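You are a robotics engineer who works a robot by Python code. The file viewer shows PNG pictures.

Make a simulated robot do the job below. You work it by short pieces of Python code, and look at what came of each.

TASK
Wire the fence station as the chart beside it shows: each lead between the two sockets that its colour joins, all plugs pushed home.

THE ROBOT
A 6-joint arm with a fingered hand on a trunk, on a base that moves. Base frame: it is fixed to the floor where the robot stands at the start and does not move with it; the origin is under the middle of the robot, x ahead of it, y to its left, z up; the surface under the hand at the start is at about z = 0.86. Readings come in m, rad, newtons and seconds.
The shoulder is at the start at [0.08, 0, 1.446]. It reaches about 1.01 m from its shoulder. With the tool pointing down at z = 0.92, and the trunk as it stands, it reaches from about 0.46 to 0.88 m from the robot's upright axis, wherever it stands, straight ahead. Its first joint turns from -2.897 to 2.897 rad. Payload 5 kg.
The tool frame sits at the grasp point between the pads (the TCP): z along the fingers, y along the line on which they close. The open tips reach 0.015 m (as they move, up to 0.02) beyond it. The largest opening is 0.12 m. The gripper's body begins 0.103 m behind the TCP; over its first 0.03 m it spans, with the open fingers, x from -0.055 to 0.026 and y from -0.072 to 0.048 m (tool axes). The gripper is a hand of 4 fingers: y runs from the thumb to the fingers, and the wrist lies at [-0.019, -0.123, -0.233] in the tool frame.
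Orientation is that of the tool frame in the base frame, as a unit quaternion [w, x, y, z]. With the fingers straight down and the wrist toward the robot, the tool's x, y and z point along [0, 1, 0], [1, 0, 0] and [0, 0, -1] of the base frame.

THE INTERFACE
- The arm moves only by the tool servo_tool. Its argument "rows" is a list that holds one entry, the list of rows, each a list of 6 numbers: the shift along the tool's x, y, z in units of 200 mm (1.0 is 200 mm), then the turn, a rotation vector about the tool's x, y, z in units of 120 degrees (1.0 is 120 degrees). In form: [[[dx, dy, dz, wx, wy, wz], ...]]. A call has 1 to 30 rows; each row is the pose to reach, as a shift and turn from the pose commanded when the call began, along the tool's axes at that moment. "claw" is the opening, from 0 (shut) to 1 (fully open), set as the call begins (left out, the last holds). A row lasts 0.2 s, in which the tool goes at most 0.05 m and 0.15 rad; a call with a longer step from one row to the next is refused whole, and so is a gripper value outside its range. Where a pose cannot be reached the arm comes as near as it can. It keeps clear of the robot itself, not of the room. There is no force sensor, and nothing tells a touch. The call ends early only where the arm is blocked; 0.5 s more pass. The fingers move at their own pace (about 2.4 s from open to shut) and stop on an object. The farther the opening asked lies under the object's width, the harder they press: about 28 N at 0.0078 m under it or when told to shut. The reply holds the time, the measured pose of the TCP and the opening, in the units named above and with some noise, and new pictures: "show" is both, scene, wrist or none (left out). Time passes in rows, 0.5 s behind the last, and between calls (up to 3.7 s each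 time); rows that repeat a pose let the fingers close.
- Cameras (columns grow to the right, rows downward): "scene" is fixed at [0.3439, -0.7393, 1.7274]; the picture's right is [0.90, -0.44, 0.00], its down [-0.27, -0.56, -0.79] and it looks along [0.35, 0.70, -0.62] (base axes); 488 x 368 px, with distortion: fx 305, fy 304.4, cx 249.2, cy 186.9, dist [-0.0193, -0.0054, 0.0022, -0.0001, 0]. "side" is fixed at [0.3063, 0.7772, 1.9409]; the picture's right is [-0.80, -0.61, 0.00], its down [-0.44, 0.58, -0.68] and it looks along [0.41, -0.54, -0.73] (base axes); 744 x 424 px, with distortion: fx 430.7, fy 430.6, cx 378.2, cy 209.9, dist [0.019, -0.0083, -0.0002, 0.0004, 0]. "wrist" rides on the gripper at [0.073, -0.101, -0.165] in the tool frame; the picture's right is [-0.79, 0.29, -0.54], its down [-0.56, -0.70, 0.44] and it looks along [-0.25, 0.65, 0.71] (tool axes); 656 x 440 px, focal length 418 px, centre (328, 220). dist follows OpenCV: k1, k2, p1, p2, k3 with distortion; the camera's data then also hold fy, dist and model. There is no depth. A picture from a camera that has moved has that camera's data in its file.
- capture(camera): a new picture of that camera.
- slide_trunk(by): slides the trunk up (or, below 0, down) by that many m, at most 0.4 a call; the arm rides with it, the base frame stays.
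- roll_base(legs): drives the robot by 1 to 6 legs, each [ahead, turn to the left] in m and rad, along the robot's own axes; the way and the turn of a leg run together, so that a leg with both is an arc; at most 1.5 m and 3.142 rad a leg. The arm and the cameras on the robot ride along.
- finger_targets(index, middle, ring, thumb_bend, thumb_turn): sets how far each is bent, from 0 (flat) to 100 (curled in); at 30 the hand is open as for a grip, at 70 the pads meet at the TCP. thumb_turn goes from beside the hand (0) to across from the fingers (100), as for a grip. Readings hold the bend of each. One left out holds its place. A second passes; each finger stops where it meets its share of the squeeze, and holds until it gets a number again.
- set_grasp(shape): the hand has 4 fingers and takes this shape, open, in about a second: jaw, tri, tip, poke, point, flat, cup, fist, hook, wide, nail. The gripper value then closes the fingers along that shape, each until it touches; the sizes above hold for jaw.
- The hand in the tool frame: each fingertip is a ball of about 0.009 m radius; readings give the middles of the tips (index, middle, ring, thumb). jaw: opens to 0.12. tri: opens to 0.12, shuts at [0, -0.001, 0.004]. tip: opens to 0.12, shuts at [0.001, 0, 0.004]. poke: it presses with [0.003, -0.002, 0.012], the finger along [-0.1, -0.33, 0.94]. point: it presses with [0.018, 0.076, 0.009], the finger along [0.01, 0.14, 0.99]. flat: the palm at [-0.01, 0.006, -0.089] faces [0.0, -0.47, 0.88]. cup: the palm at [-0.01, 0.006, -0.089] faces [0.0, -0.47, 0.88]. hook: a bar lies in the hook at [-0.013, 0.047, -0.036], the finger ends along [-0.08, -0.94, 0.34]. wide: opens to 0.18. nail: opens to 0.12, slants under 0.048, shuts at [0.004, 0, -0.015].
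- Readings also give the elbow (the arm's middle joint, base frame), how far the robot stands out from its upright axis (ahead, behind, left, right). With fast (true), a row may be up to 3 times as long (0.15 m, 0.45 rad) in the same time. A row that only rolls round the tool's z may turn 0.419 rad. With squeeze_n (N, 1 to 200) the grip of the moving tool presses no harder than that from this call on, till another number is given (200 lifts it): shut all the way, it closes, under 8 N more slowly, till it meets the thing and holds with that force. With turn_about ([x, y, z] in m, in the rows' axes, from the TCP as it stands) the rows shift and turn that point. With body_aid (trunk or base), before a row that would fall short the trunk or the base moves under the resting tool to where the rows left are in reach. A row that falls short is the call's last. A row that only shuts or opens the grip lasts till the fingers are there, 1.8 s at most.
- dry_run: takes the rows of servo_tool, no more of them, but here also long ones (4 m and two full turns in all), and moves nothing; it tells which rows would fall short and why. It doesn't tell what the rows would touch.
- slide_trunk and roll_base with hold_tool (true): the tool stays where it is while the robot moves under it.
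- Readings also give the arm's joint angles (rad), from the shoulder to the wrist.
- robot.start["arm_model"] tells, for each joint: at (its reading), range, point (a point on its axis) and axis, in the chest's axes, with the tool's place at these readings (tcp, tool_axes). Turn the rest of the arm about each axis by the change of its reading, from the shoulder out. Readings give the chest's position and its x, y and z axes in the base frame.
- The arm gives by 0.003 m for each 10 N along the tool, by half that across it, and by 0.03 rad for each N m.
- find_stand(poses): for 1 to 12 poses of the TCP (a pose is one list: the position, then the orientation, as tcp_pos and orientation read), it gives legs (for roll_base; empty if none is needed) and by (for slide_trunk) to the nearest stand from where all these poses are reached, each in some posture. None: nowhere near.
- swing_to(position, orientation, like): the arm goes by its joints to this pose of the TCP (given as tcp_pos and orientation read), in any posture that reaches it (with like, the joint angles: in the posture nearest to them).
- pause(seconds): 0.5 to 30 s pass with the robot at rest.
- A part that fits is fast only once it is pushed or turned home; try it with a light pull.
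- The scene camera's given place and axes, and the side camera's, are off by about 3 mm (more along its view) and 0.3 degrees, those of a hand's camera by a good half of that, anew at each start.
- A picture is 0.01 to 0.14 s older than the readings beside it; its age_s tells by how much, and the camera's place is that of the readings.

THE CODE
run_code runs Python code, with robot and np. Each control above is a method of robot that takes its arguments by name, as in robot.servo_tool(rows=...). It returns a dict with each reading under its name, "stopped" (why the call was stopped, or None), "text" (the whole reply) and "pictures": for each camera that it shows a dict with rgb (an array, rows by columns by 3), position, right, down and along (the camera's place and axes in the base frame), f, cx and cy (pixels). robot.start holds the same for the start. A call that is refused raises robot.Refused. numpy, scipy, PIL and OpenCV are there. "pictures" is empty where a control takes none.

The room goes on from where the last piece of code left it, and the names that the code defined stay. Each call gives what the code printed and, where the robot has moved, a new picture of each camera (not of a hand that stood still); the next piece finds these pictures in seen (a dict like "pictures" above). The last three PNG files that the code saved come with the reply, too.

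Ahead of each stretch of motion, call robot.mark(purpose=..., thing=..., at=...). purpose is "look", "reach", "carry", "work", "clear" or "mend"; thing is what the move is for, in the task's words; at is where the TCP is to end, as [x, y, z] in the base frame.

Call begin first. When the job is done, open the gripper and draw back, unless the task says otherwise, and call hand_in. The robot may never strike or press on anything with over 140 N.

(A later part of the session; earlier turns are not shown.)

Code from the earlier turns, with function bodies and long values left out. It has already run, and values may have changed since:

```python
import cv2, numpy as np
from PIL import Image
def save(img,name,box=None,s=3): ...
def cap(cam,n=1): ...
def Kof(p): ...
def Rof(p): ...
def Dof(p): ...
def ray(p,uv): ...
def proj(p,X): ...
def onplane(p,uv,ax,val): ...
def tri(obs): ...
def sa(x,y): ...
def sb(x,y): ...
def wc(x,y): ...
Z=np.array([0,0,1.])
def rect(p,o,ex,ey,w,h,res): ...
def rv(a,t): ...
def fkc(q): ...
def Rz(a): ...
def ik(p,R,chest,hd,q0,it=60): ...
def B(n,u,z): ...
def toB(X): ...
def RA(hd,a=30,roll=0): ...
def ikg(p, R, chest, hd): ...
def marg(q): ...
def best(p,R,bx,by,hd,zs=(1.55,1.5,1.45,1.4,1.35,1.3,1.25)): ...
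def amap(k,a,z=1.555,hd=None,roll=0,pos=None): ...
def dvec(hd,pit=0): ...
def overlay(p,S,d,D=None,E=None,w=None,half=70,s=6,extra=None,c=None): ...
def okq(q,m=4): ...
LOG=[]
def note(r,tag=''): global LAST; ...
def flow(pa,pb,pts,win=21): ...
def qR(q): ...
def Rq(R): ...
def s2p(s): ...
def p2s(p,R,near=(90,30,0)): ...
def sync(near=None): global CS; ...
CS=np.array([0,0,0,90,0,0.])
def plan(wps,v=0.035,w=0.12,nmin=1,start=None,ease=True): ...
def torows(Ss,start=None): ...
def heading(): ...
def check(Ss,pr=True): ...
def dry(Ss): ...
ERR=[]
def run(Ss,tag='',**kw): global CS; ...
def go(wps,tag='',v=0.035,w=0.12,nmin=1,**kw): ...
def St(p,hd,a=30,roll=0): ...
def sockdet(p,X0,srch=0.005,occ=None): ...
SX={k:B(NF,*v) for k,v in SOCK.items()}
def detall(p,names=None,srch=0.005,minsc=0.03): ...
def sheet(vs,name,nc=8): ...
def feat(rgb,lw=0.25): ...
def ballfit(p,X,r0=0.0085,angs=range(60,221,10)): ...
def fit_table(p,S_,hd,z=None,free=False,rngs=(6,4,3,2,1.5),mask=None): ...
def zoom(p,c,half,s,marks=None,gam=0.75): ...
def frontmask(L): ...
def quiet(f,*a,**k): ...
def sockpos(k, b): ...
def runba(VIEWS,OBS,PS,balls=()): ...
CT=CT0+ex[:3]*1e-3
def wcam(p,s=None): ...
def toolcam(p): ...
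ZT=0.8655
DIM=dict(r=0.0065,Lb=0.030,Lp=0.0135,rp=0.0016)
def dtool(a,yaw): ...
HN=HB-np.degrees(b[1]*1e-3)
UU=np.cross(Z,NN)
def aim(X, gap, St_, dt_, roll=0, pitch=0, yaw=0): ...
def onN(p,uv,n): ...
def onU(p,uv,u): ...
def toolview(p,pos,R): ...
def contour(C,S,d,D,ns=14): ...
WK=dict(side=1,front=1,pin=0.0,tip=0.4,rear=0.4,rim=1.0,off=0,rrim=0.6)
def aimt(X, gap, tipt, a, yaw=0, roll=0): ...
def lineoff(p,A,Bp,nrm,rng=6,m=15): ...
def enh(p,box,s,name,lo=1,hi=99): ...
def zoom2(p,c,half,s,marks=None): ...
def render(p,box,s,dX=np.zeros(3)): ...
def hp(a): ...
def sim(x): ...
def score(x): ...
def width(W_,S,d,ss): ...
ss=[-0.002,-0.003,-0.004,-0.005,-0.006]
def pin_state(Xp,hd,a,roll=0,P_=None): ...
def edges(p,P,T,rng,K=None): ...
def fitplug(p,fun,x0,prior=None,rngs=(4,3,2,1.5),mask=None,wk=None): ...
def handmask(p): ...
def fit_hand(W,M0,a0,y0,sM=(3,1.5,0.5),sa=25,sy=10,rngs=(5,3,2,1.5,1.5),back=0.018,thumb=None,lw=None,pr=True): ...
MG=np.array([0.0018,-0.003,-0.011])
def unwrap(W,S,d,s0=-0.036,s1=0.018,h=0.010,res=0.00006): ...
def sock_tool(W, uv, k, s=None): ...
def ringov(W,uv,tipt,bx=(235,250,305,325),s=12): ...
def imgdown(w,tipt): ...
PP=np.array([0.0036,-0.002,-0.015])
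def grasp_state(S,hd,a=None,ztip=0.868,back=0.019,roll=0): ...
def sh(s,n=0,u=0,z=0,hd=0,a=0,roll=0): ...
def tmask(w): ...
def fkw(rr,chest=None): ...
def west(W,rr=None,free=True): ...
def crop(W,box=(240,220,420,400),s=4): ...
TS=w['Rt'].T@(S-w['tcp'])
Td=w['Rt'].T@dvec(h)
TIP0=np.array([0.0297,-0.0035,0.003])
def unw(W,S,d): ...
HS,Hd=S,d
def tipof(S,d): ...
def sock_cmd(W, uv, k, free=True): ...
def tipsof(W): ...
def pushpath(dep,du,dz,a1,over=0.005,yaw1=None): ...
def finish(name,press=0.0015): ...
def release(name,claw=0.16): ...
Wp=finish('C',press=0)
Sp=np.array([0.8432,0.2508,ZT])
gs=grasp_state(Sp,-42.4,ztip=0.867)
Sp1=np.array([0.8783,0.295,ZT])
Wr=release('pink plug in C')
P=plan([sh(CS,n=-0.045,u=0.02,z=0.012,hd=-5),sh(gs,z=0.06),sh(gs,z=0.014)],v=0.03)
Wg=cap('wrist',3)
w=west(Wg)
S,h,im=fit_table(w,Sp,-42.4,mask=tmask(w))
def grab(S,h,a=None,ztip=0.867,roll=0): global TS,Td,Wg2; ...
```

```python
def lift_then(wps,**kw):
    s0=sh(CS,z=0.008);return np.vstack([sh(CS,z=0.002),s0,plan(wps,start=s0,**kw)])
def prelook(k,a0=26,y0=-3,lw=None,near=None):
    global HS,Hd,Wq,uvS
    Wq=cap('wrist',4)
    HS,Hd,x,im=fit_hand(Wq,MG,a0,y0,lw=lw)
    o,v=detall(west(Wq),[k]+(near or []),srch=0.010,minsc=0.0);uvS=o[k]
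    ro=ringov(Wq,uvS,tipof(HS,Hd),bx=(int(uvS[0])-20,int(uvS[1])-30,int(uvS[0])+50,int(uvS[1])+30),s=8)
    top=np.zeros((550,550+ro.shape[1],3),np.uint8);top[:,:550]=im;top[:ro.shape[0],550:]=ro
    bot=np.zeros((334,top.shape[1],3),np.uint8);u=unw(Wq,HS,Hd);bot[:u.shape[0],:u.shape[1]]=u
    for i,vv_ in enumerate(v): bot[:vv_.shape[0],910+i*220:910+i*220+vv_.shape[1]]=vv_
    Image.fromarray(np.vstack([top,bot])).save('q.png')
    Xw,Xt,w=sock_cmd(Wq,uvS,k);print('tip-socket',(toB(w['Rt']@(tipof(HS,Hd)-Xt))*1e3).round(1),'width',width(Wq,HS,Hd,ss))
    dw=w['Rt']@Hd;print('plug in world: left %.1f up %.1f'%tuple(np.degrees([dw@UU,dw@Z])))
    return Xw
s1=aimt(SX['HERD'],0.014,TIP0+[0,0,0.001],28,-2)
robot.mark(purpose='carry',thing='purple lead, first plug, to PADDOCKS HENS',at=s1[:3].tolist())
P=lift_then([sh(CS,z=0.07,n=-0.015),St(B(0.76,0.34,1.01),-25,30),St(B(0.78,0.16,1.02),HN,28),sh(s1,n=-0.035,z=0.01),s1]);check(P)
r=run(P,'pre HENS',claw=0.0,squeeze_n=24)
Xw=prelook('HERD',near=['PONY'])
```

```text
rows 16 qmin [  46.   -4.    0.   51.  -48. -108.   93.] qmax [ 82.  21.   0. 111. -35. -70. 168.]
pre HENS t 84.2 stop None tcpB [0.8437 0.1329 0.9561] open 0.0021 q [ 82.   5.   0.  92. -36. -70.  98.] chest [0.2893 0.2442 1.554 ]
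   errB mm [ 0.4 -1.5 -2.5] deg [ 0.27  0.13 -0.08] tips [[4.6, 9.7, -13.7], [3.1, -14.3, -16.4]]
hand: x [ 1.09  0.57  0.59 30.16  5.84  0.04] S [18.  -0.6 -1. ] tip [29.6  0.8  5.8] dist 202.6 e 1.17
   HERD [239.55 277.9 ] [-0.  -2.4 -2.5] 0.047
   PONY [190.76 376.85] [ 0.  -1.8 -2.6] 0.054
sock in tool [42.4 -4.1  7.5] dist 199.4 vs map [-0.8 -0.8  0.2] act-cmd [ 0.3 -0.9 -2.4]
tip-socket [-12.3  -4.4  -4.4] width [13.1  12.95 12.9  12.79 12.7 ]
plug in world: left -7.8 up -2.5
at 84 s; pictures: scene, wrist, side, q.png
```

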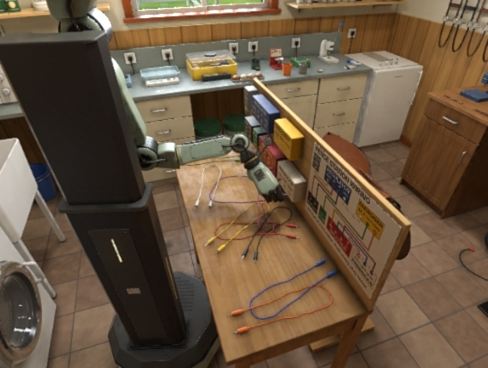

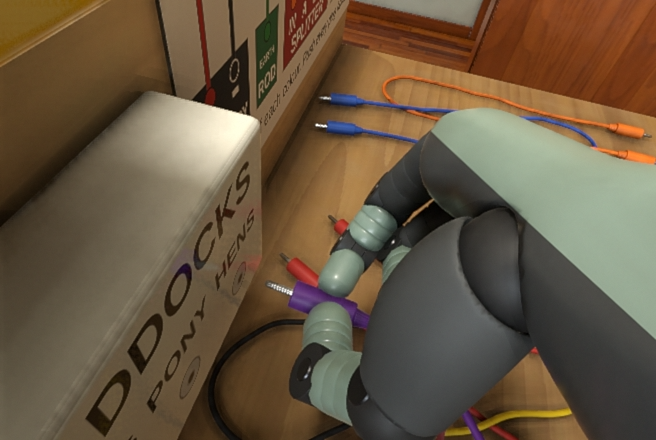

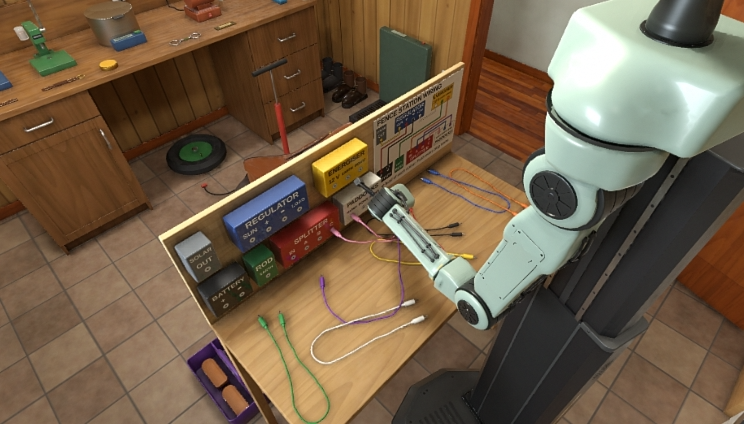

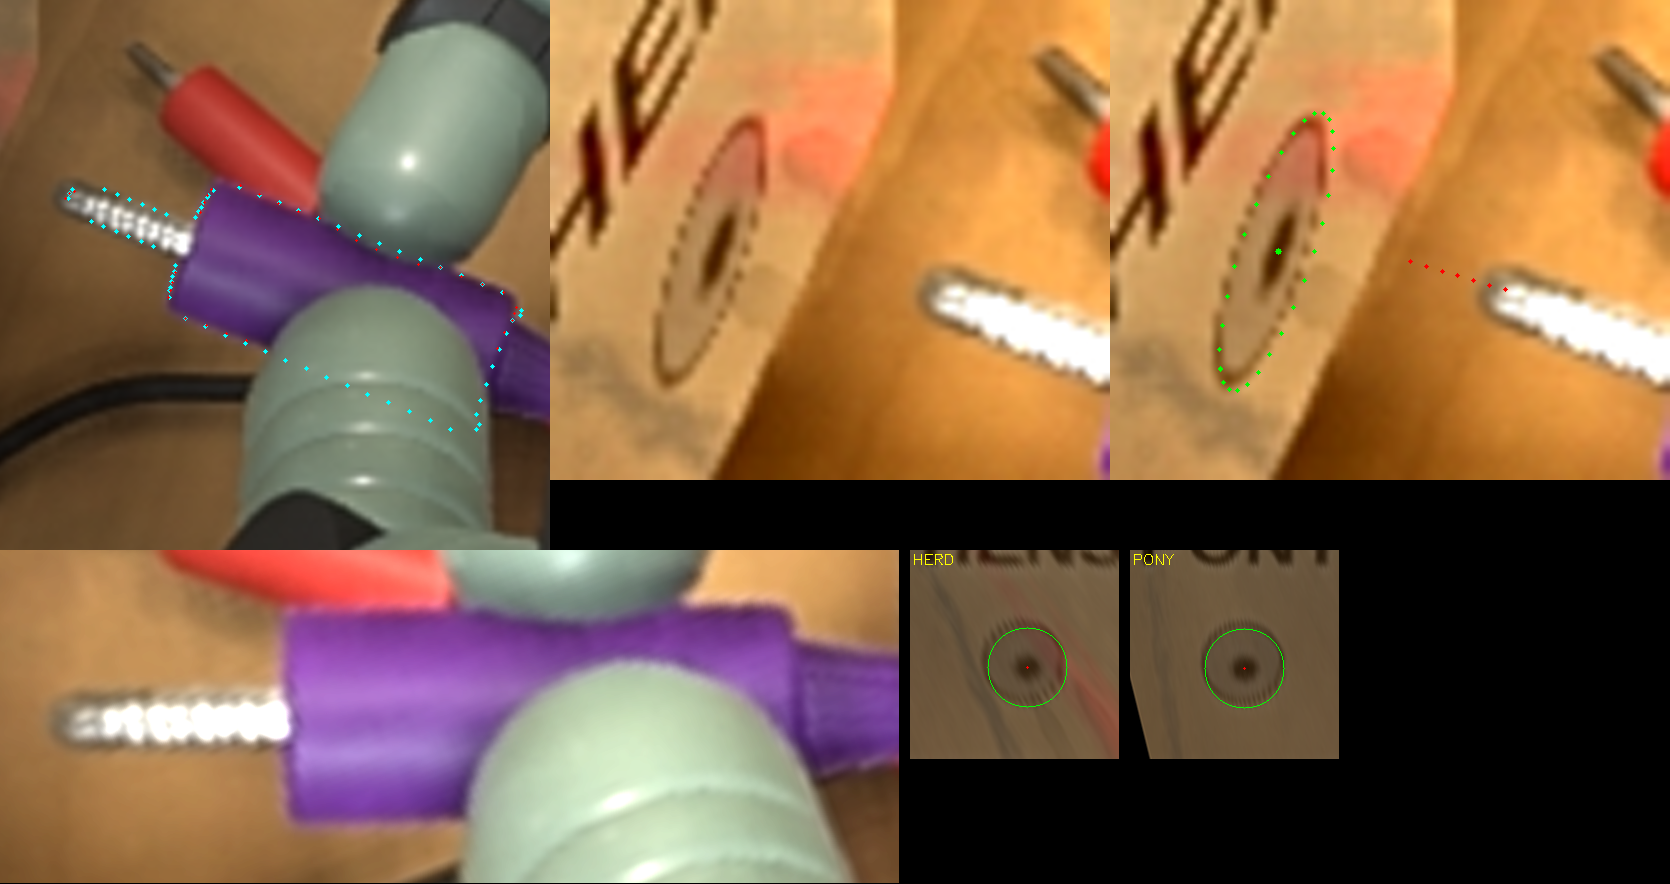

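```python
import inspect,time
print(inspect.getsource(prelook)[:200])
Wq=cap('wrist',4)
HS,Hd,x,im=fit_hand(Wq,MG,27,2,sa=2,sy=2)
Image.fromarray(Wq['rgb']).resize((1312,880),Image.LANCZOS).save('a.png')
ro=ringov(Wq,uvS,tipof(HS,Hd),bx=(int(uvS[0])-20,int(uvS[1])-30,int(uvS[0])+50,int(uvS[1])+30),s=8)
sheet([im,ro],'b.png')
print(CS,DIM)
```

```text
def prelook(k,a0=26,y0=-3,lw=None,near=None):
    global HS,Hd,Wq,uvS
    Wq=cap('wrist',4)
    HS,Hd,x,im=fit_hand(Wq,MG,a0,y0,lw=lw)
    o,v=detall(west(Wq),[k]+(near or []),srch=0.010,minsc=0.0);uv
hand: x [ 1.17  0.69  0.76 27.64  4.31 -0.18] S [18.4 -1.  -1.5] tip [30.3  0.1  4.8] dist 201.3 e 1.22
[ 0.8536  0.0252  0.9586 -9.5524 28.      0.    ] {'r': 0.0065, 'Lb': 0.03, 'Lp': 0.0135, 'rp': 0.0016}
at 84 s; pictures: a.png
```

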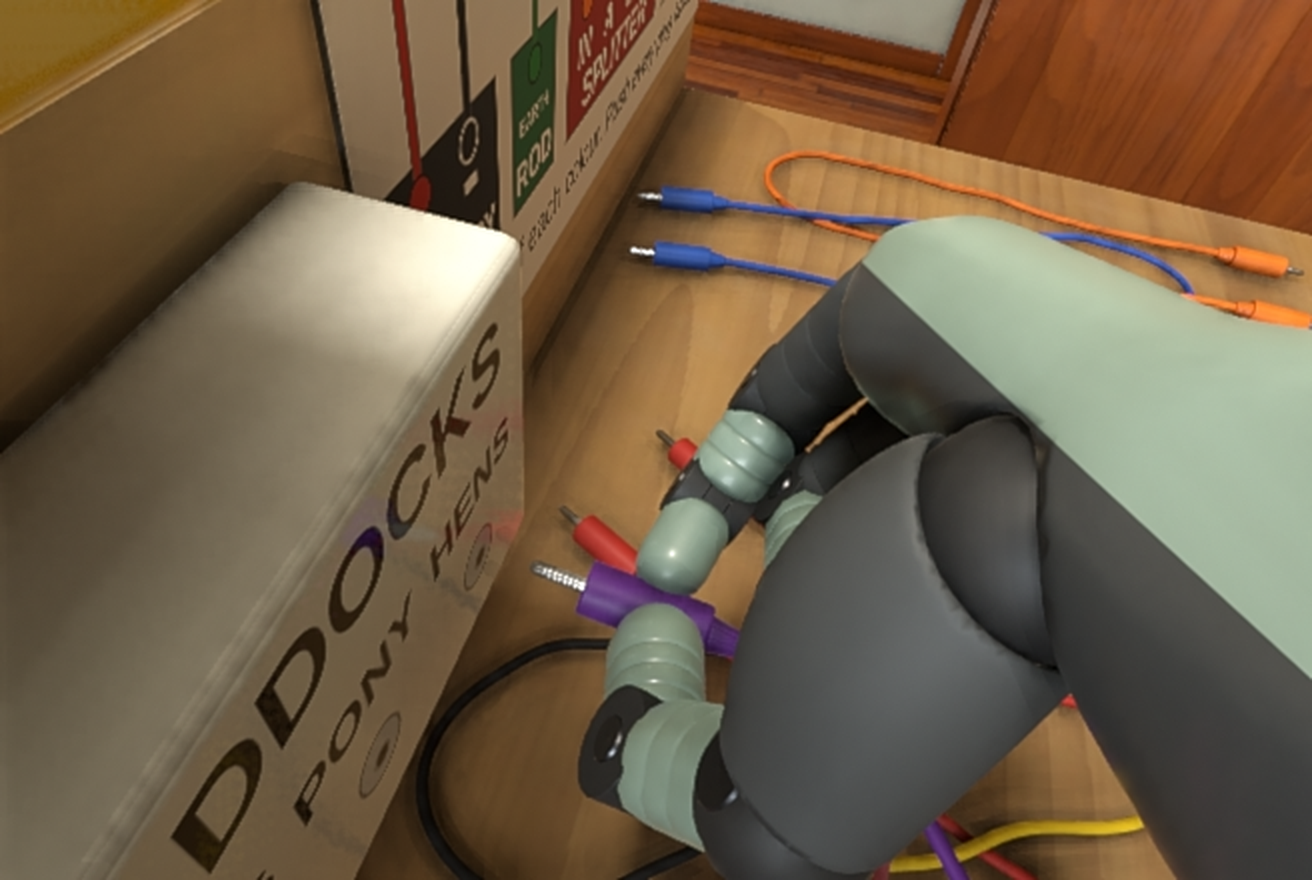

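```python
import os;print(os.getcwd(),os.path.getmtime('b.png')-time.time())
```

```text
/workdir/runs/start0 -8.51230525970459
at 84 s; pictures: none, as the robot has not moved
```

View /workdir/runs/start0/b.png

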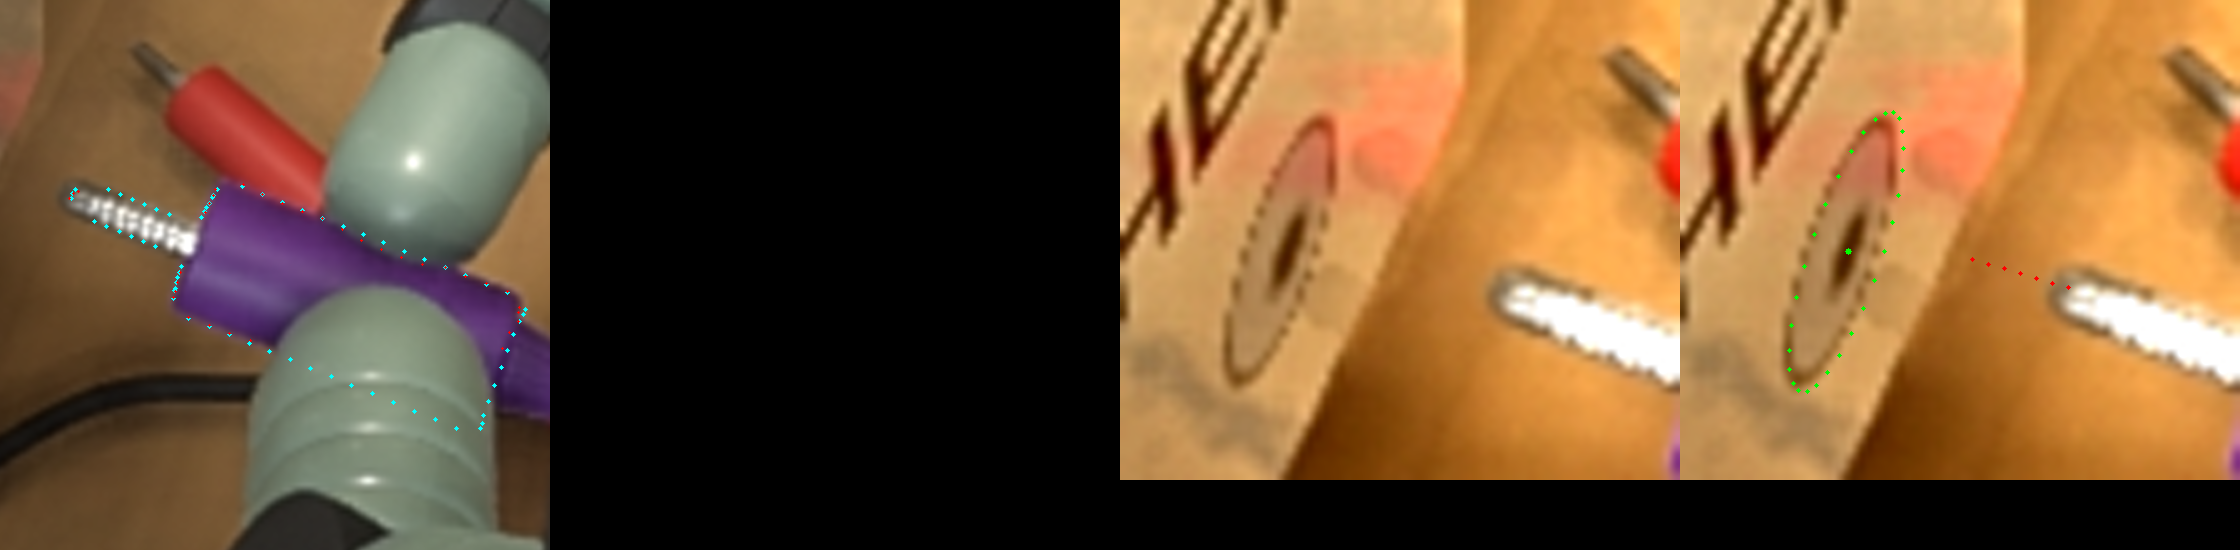

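```python
print(LAST['fingertips'])
HS,Hd,x,im=fit_hand(Wq,MG,26,2,sa=1,sy=2)
print(width(Wq,HS,Hd,ss))
pc=toolcam(Wq)
tp=CT+ray(pc,np.array([266.6,283.3]))*0.1995
print(tp*1e3,tipof(HS,Hd)*1e3)
s1=aimt(Xw,0.004,tp,27,2)
print(toB(s1[:3]),toB(CS[:3]))
rows=plan([s1],v=0.006);check(rows)
robot.mark(purpose='carry',thing='purple plug to HENS',at=s1[:3].tolist())
r=run(rows,'near')
Xw=prelook('HERD',a0=26,y0=2,near=['PONY'])
```

```text
[[0.0046, 0.0097, -0.0137], [-0.0109, -0.0025, -0.07], [-0.0332, -0.0049, -0.0776], [0.0031, -0.0143, -0.0164]]
hand: x [ 1.18  0.68  0.76 26.54  3.7  -0.27] S [18.6 -1.2 -1.8] tip [30.6 -0.3  4.2] dist 200.6 e 1.24
[13.03 12.98 12.9  12.71 12.69]
[30.6881 -1.2247  3.4648] [30.6497 -0.2847  4.2465]
[0.8516 0.1347 0.9608] [0.8433 0.1344 0.9586]
rows 3 qmin [ 82.   5.   0.  92. -36. -69.  93.] qmax [ 83.   5.   0.  93. -34. -68.  96.]
near t 85.1 stop None tcpB [0.8522 0.1346 0.9598] open 0.0024 q [ 83.   6.   0.  92. -34. -68.  92.] chest [0.2879 0.2444 1.5529]
   errB mm [ 0.6 -0.2 -1. ] deg [0.12 0.27 0.05] tips [[5.4, 10.0, -13.6], [2.5, -14.7, -15.9]]
hand: x [ 1.5   0.17  0.68 28.77  4.47  0.12] S [18.6 -1.4 -1.1] tip [30.4 -0.4  5.4] dist 201.6 e 1.16
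   HERD [258.23 282.18] [ 0.  -2.5 -4. ] 0.034
   PONY [206.37 376.98] [ 0.  -1.7 -4.3] 0.052
sock in tool [33.8 -1.3  6.5] dist 201.4 vs map [-1.  -0.3 -0.1] act-cmd [-0.1 -0.6 -1.3]
tip-socket [-3.5 -1.  -0.5] width [12.93 12.91 12.78 12.86 12.79]
plug in world: left -2.5 up -2.0
at 85 s; pictures: scene, wrist, side, q.png
```

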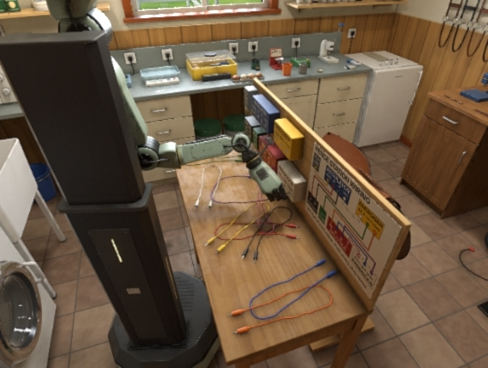

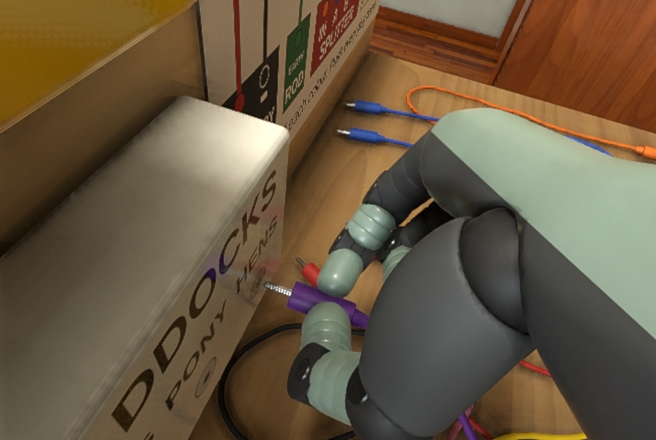

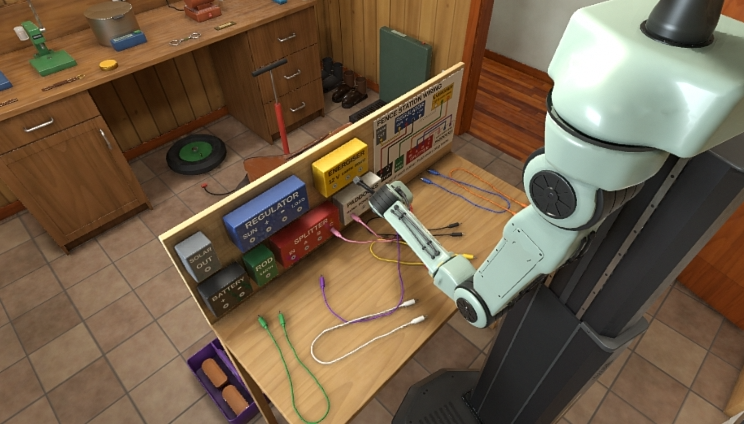

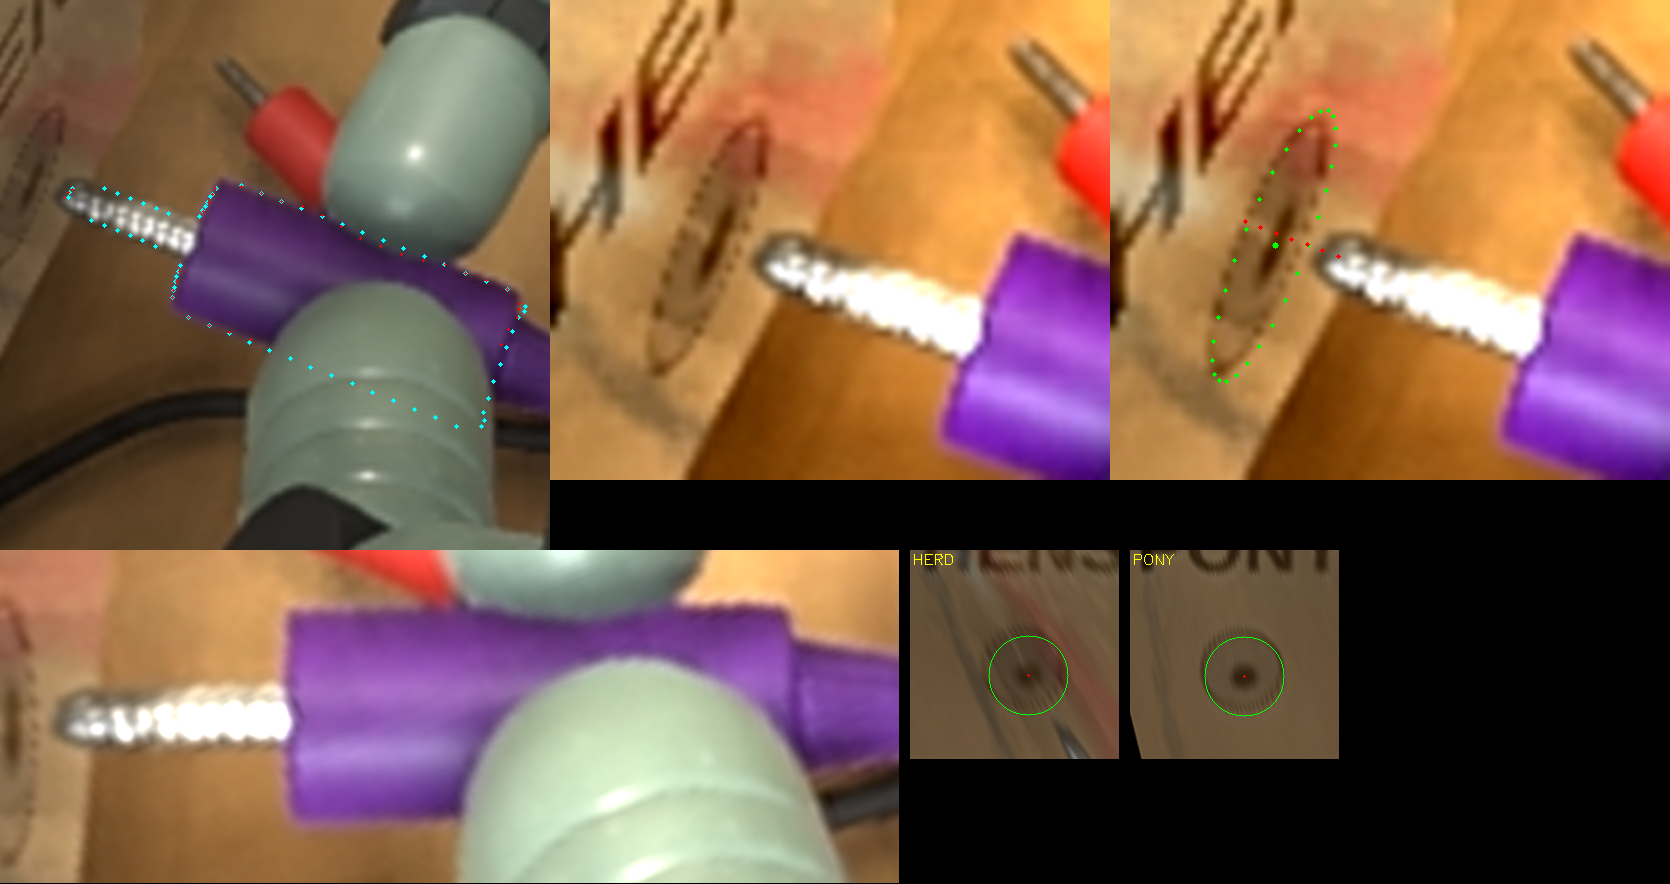

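```python
robot.mark(purpose='work',thing='purple plug into HENS',at=sh(CS,n=0.018)[:3].tolist())
r=run([sh(CS,n=0.002,u=0.0005,z=-0.0002),sh(CS,n=0.0045,u=0.0005,z=-0.0002),sh(CS,n=0.007,u=0.0005,z=-0.0002)],'enter')
def look2(k,a0=26,y0=0,lw=None):
    global Wq2
    Wq2=cap('wrist',3)
    bx=(235,245,365,345)
    sheet([crop(Wq,bx,6),crop(Wq2,bx,6)],'q.png');Image.open('q.png').save('q2.png')
look2('HERD')
```

```text
enter t 86.2 stop None tcpB [0.8572 0.1339 0.9605] open 0.0027 q [ 83.   7.   0.  91. -34. -68.  93.] chest [0.2876 0.2442 1.5528]
   errB mm [-1.3 -1.3 -0.1] deg [ 0.05  0.38 -0.2 ] tips [[7.9, 9.9, -12.3], [4.6, -13.7, -15.7]]
at 86 s; pictures: scene, wrist, side, q.png, q2.png
```

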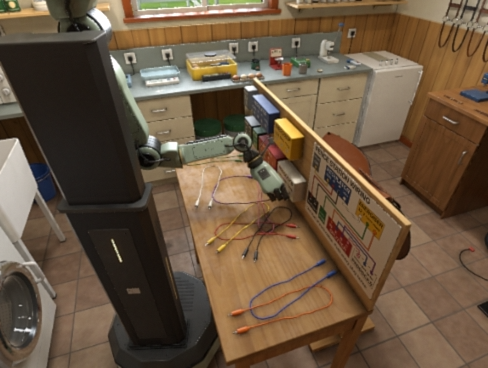

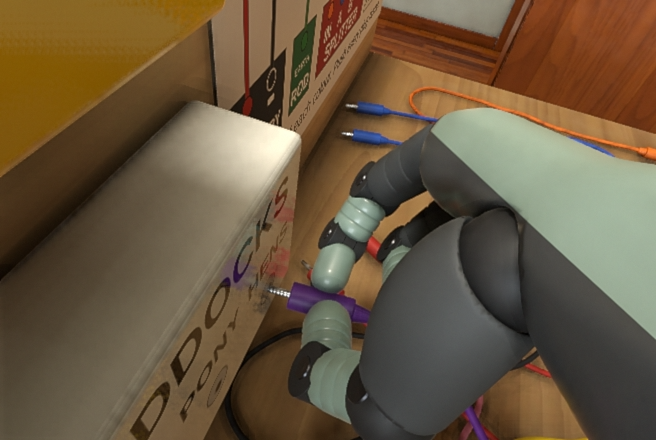

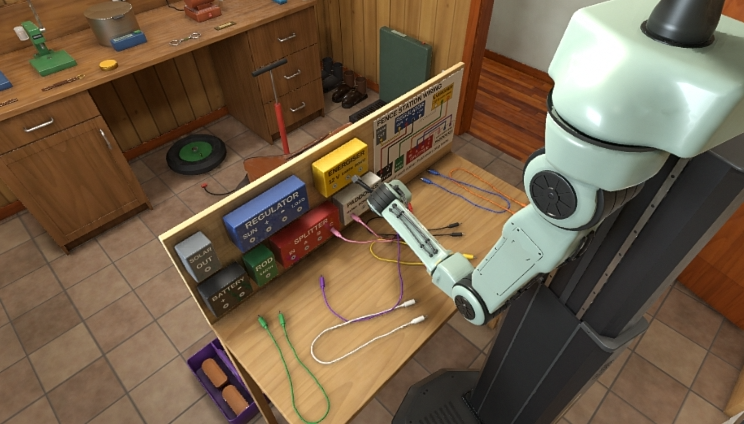

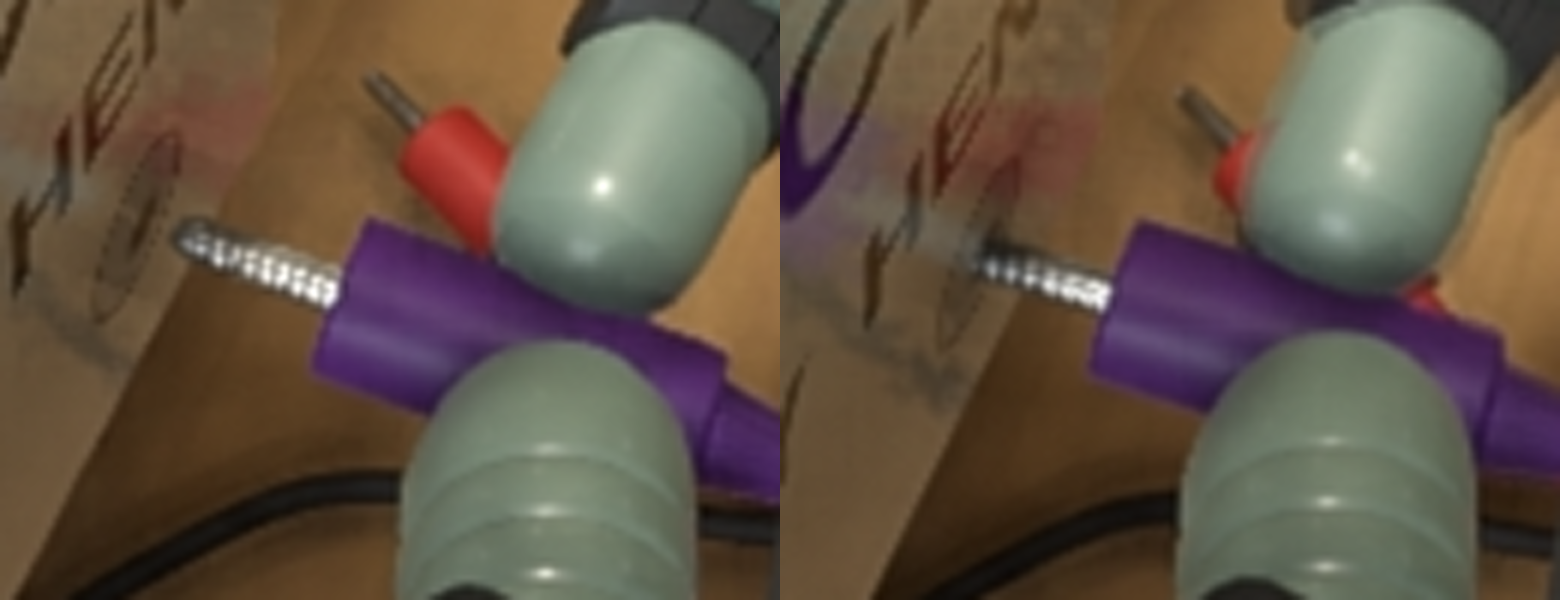

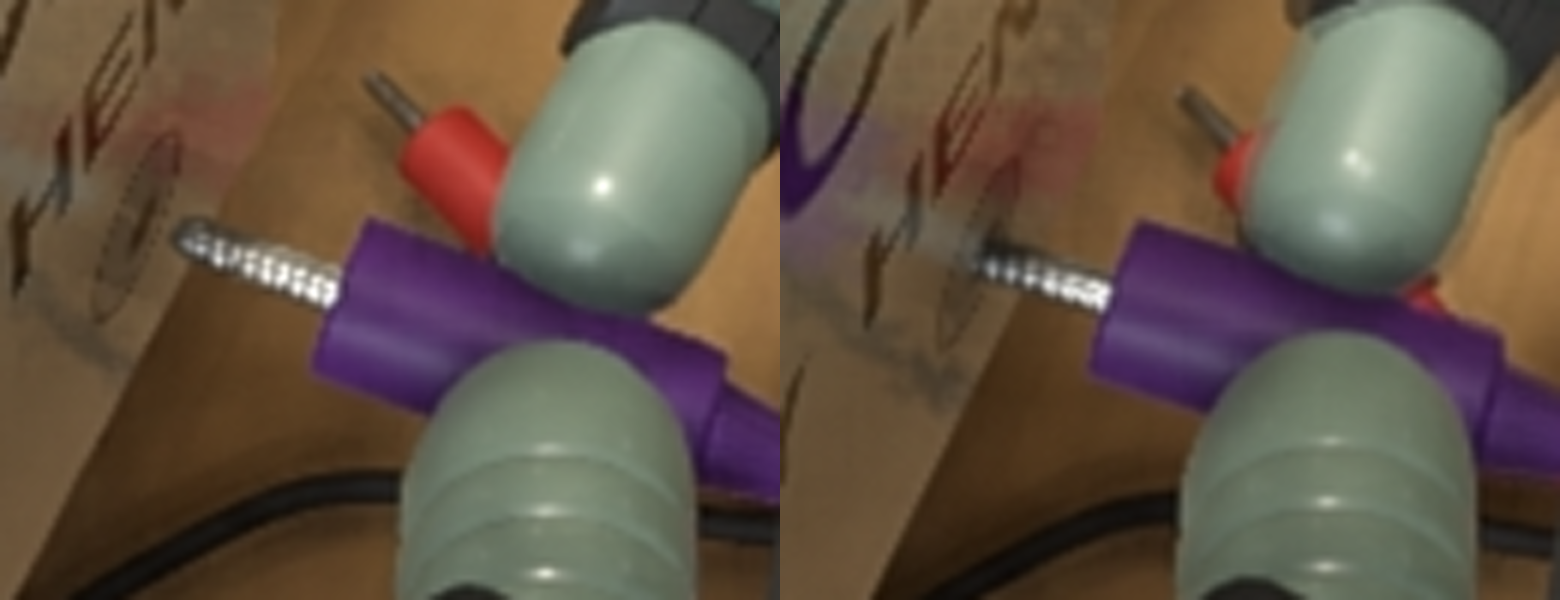

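```python
Wq2=cap('wrist',3)
HS2,Hd2,x,im=fit_hand(Wq2,MG,25,1,sa=10)
w=west(Wq2);dw=w['Rt']@Hd2;print('plug in world: left %.1f up %.1f'%tuple(np.degrees([dw@UU,dw@Z])))
print(toB(w['tcp']+w['Rt']@HS2-SX['HERD'])*1e3, width(Wq2,HS2,Hd2,ss),LAST['bend'],LOG[-2][1]['bend'],LOG[-3][1]['bend'])
sheet([im,crop(Wq2,(235,245,365,345),6),unw(Wq2,HS2,Hd2)],'q.png',2);Image.open('q.png').save('q.png')
```

```text
hand: x [ 0.36  0.12  0.17 35.76  7.93 -0.46] S [16.5 -0.4 -0.3] tip [27.4  1.5  7.5] dist 205.0 e 1.34
plug in world: left -6.1 up -9.0
[-13.0411  -1.7665  -1.2287] [12.76 12.72 12.61 12.62 12.56] [74.0, 100.0, 100.0, 48.0, 100.0] [75.0, 100.0, 100.0, 48.0, 100.0] [75.0, 100.0, 100.0, 48.0, 100.0]
at 87 s; pictures: q.png
```

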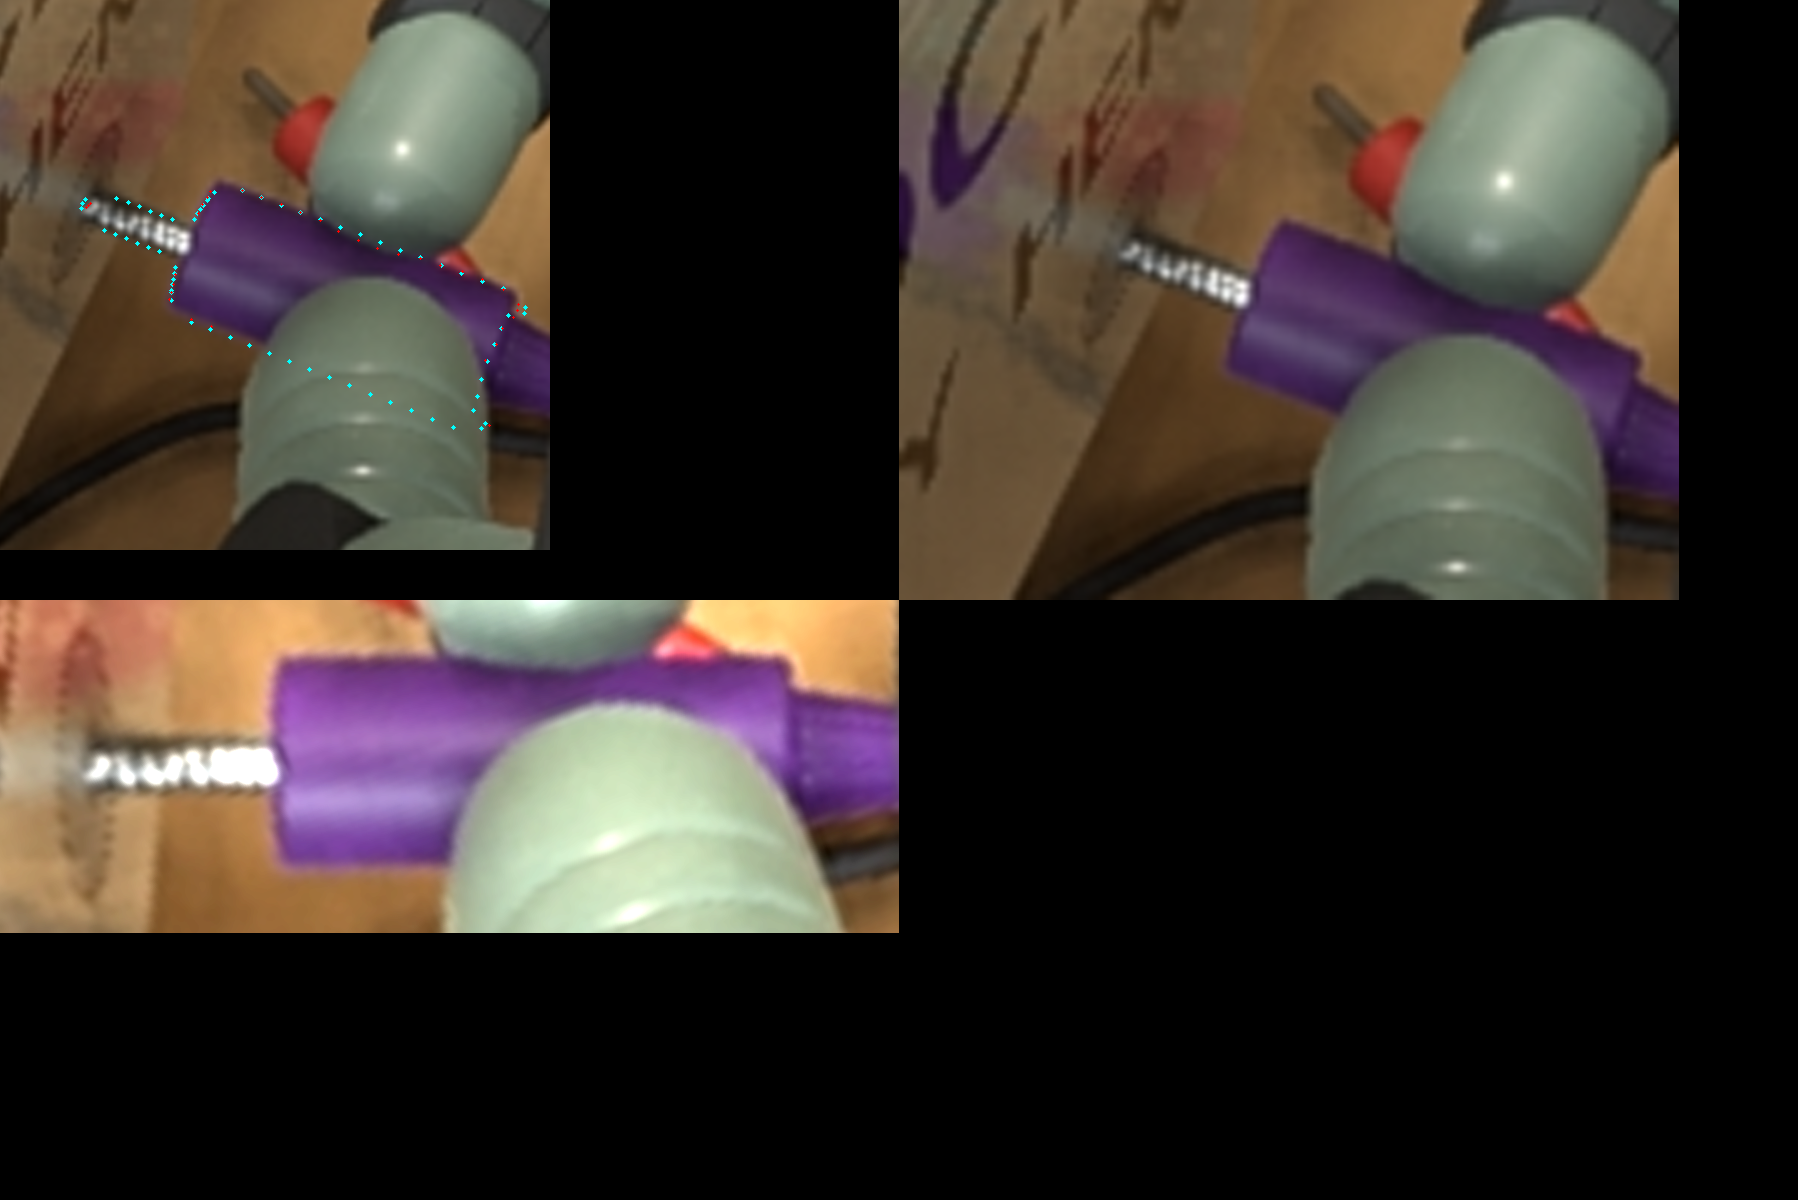

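```python
WK0=dict(WK)
def fit_notip(W,a0=26,y0=0,**kw):
    global WK
    WK=dict(WK0,tip=0)
    try: return fit_hand(W,MG,a0,y0,**kw)
    finally: WK=dict(WK0)
vs=[]
for W_ in(Wq,Wq2):
    S_,d_,x,im=fit_notip(W_,26,0)
    w=west(W_);dw=w['Rt']@d_;print('left %.1f up %.1f'%tuple(np.degrees([dw@UU,dw@Z])))
    p=toolcam(W_);vs.append(overlay(p,S_,d_,half=50,s=9))
    vs.append(overlay(p,S_,d_,half=50,s=9,D=dict(DIM,r=1e-5,Lb=1e-3,Lp=1e-3)))
print(toB(w['tcp']+w['Rt']@S_-SX['HERD'])*1e3)
sheet(vs,'q.png',2);Image.open('q.png').save('q.png')
```

```text
hand: x [ 1.44  0.02  0.49 31.83  6.23  0.  ] S [18.1 -1.  -0.5] tip [29.5  0.4  6.6] dist 203.2 e 1.12
left -4.3 up -5.0
hand: x [ 0.43  0.22  0.32 34.21  7.01  0.  ] S [16.8 -0.6 -0.5] tip [27.9  1.1  7.1] dist 204.3 e 1.20
left -5.2 up -7.5
[-12.8699  -1.5757  -0.9145]
at 87 s; pictures: q.png
```

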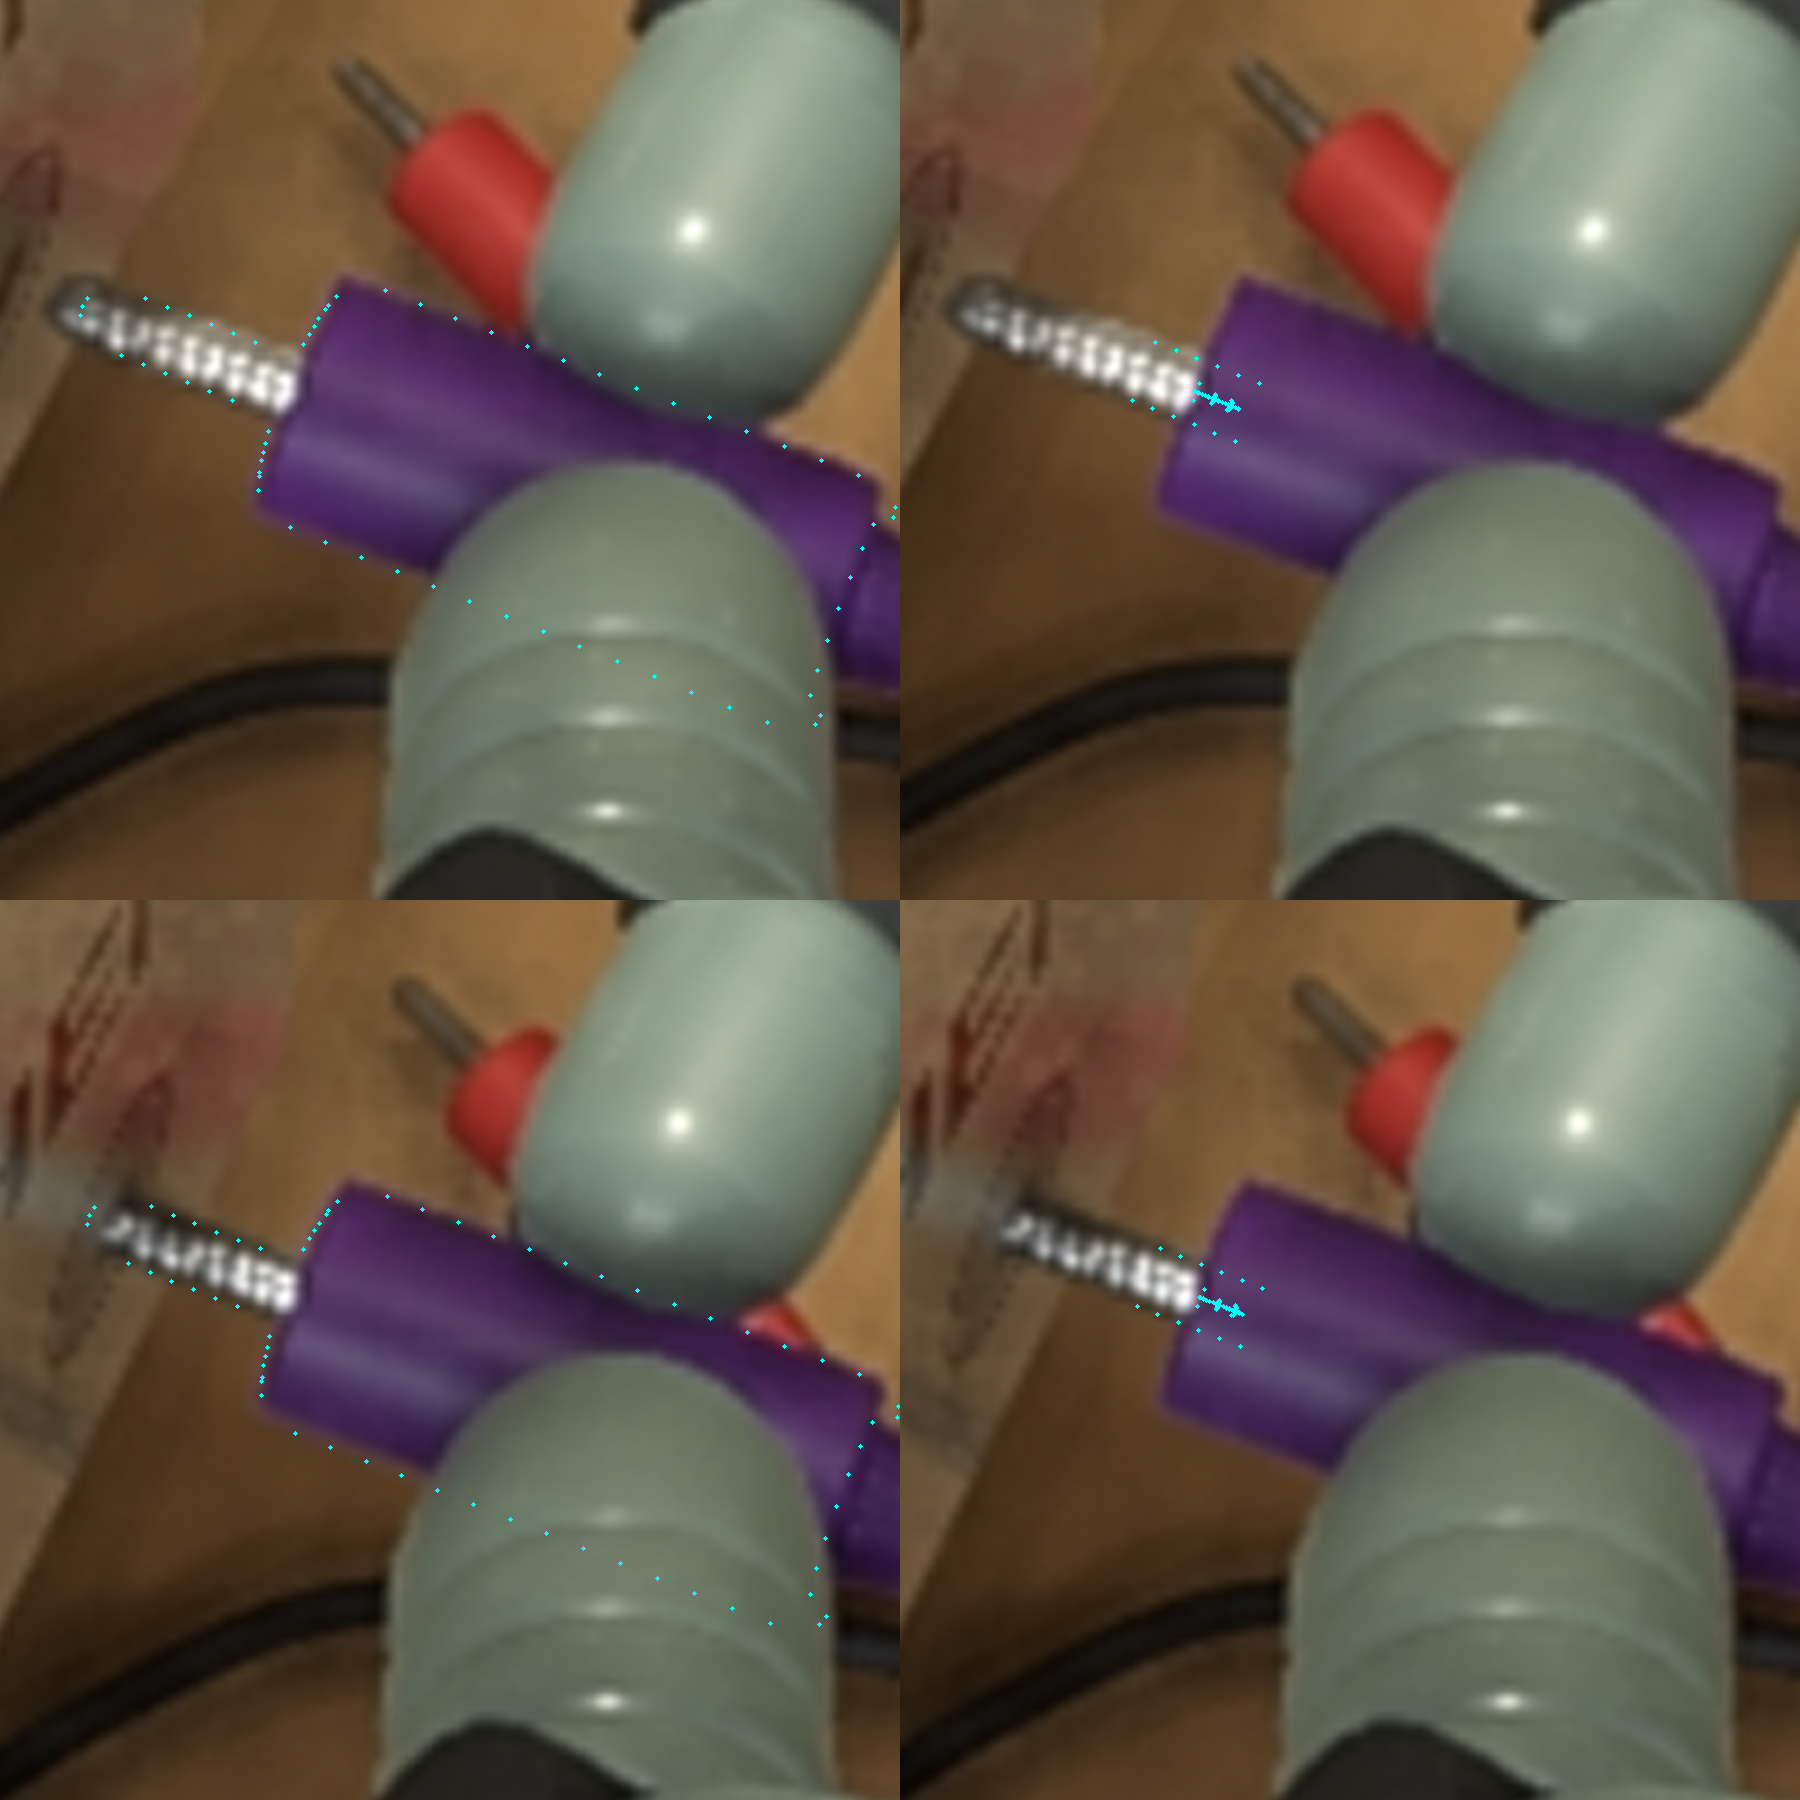

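```python
rows=pushpath(0.0025,0.0015,0.001,27,over=0.005)
r=run(rows,'push')
Wq3=cap('wrist',1);Wq3=cap('wrist',2)
bx=(235,245,365,345)
sheet([crop(Wq2,bx,6),crop(Wq3,bx,6)],'q.png');Image.open('q.png').save('q.png')
```

```text
push t 88.3 stop None tcpB [0.8702 0.1338 0.9607] open 0.0022 q [ 82.   9.   0.  88. -34. -69.  94.] chest [0.2868 0.2442 1.5534]
   errB mm [-4.3 -2.9 -0.9] deg [ 0.22  0.39 -0.4 ] tips [[6.2, 9.7, -12.9], [2.4, -13.8, -16.2]]
at 88 s; pictures: scene, wrist, side, q.png
```

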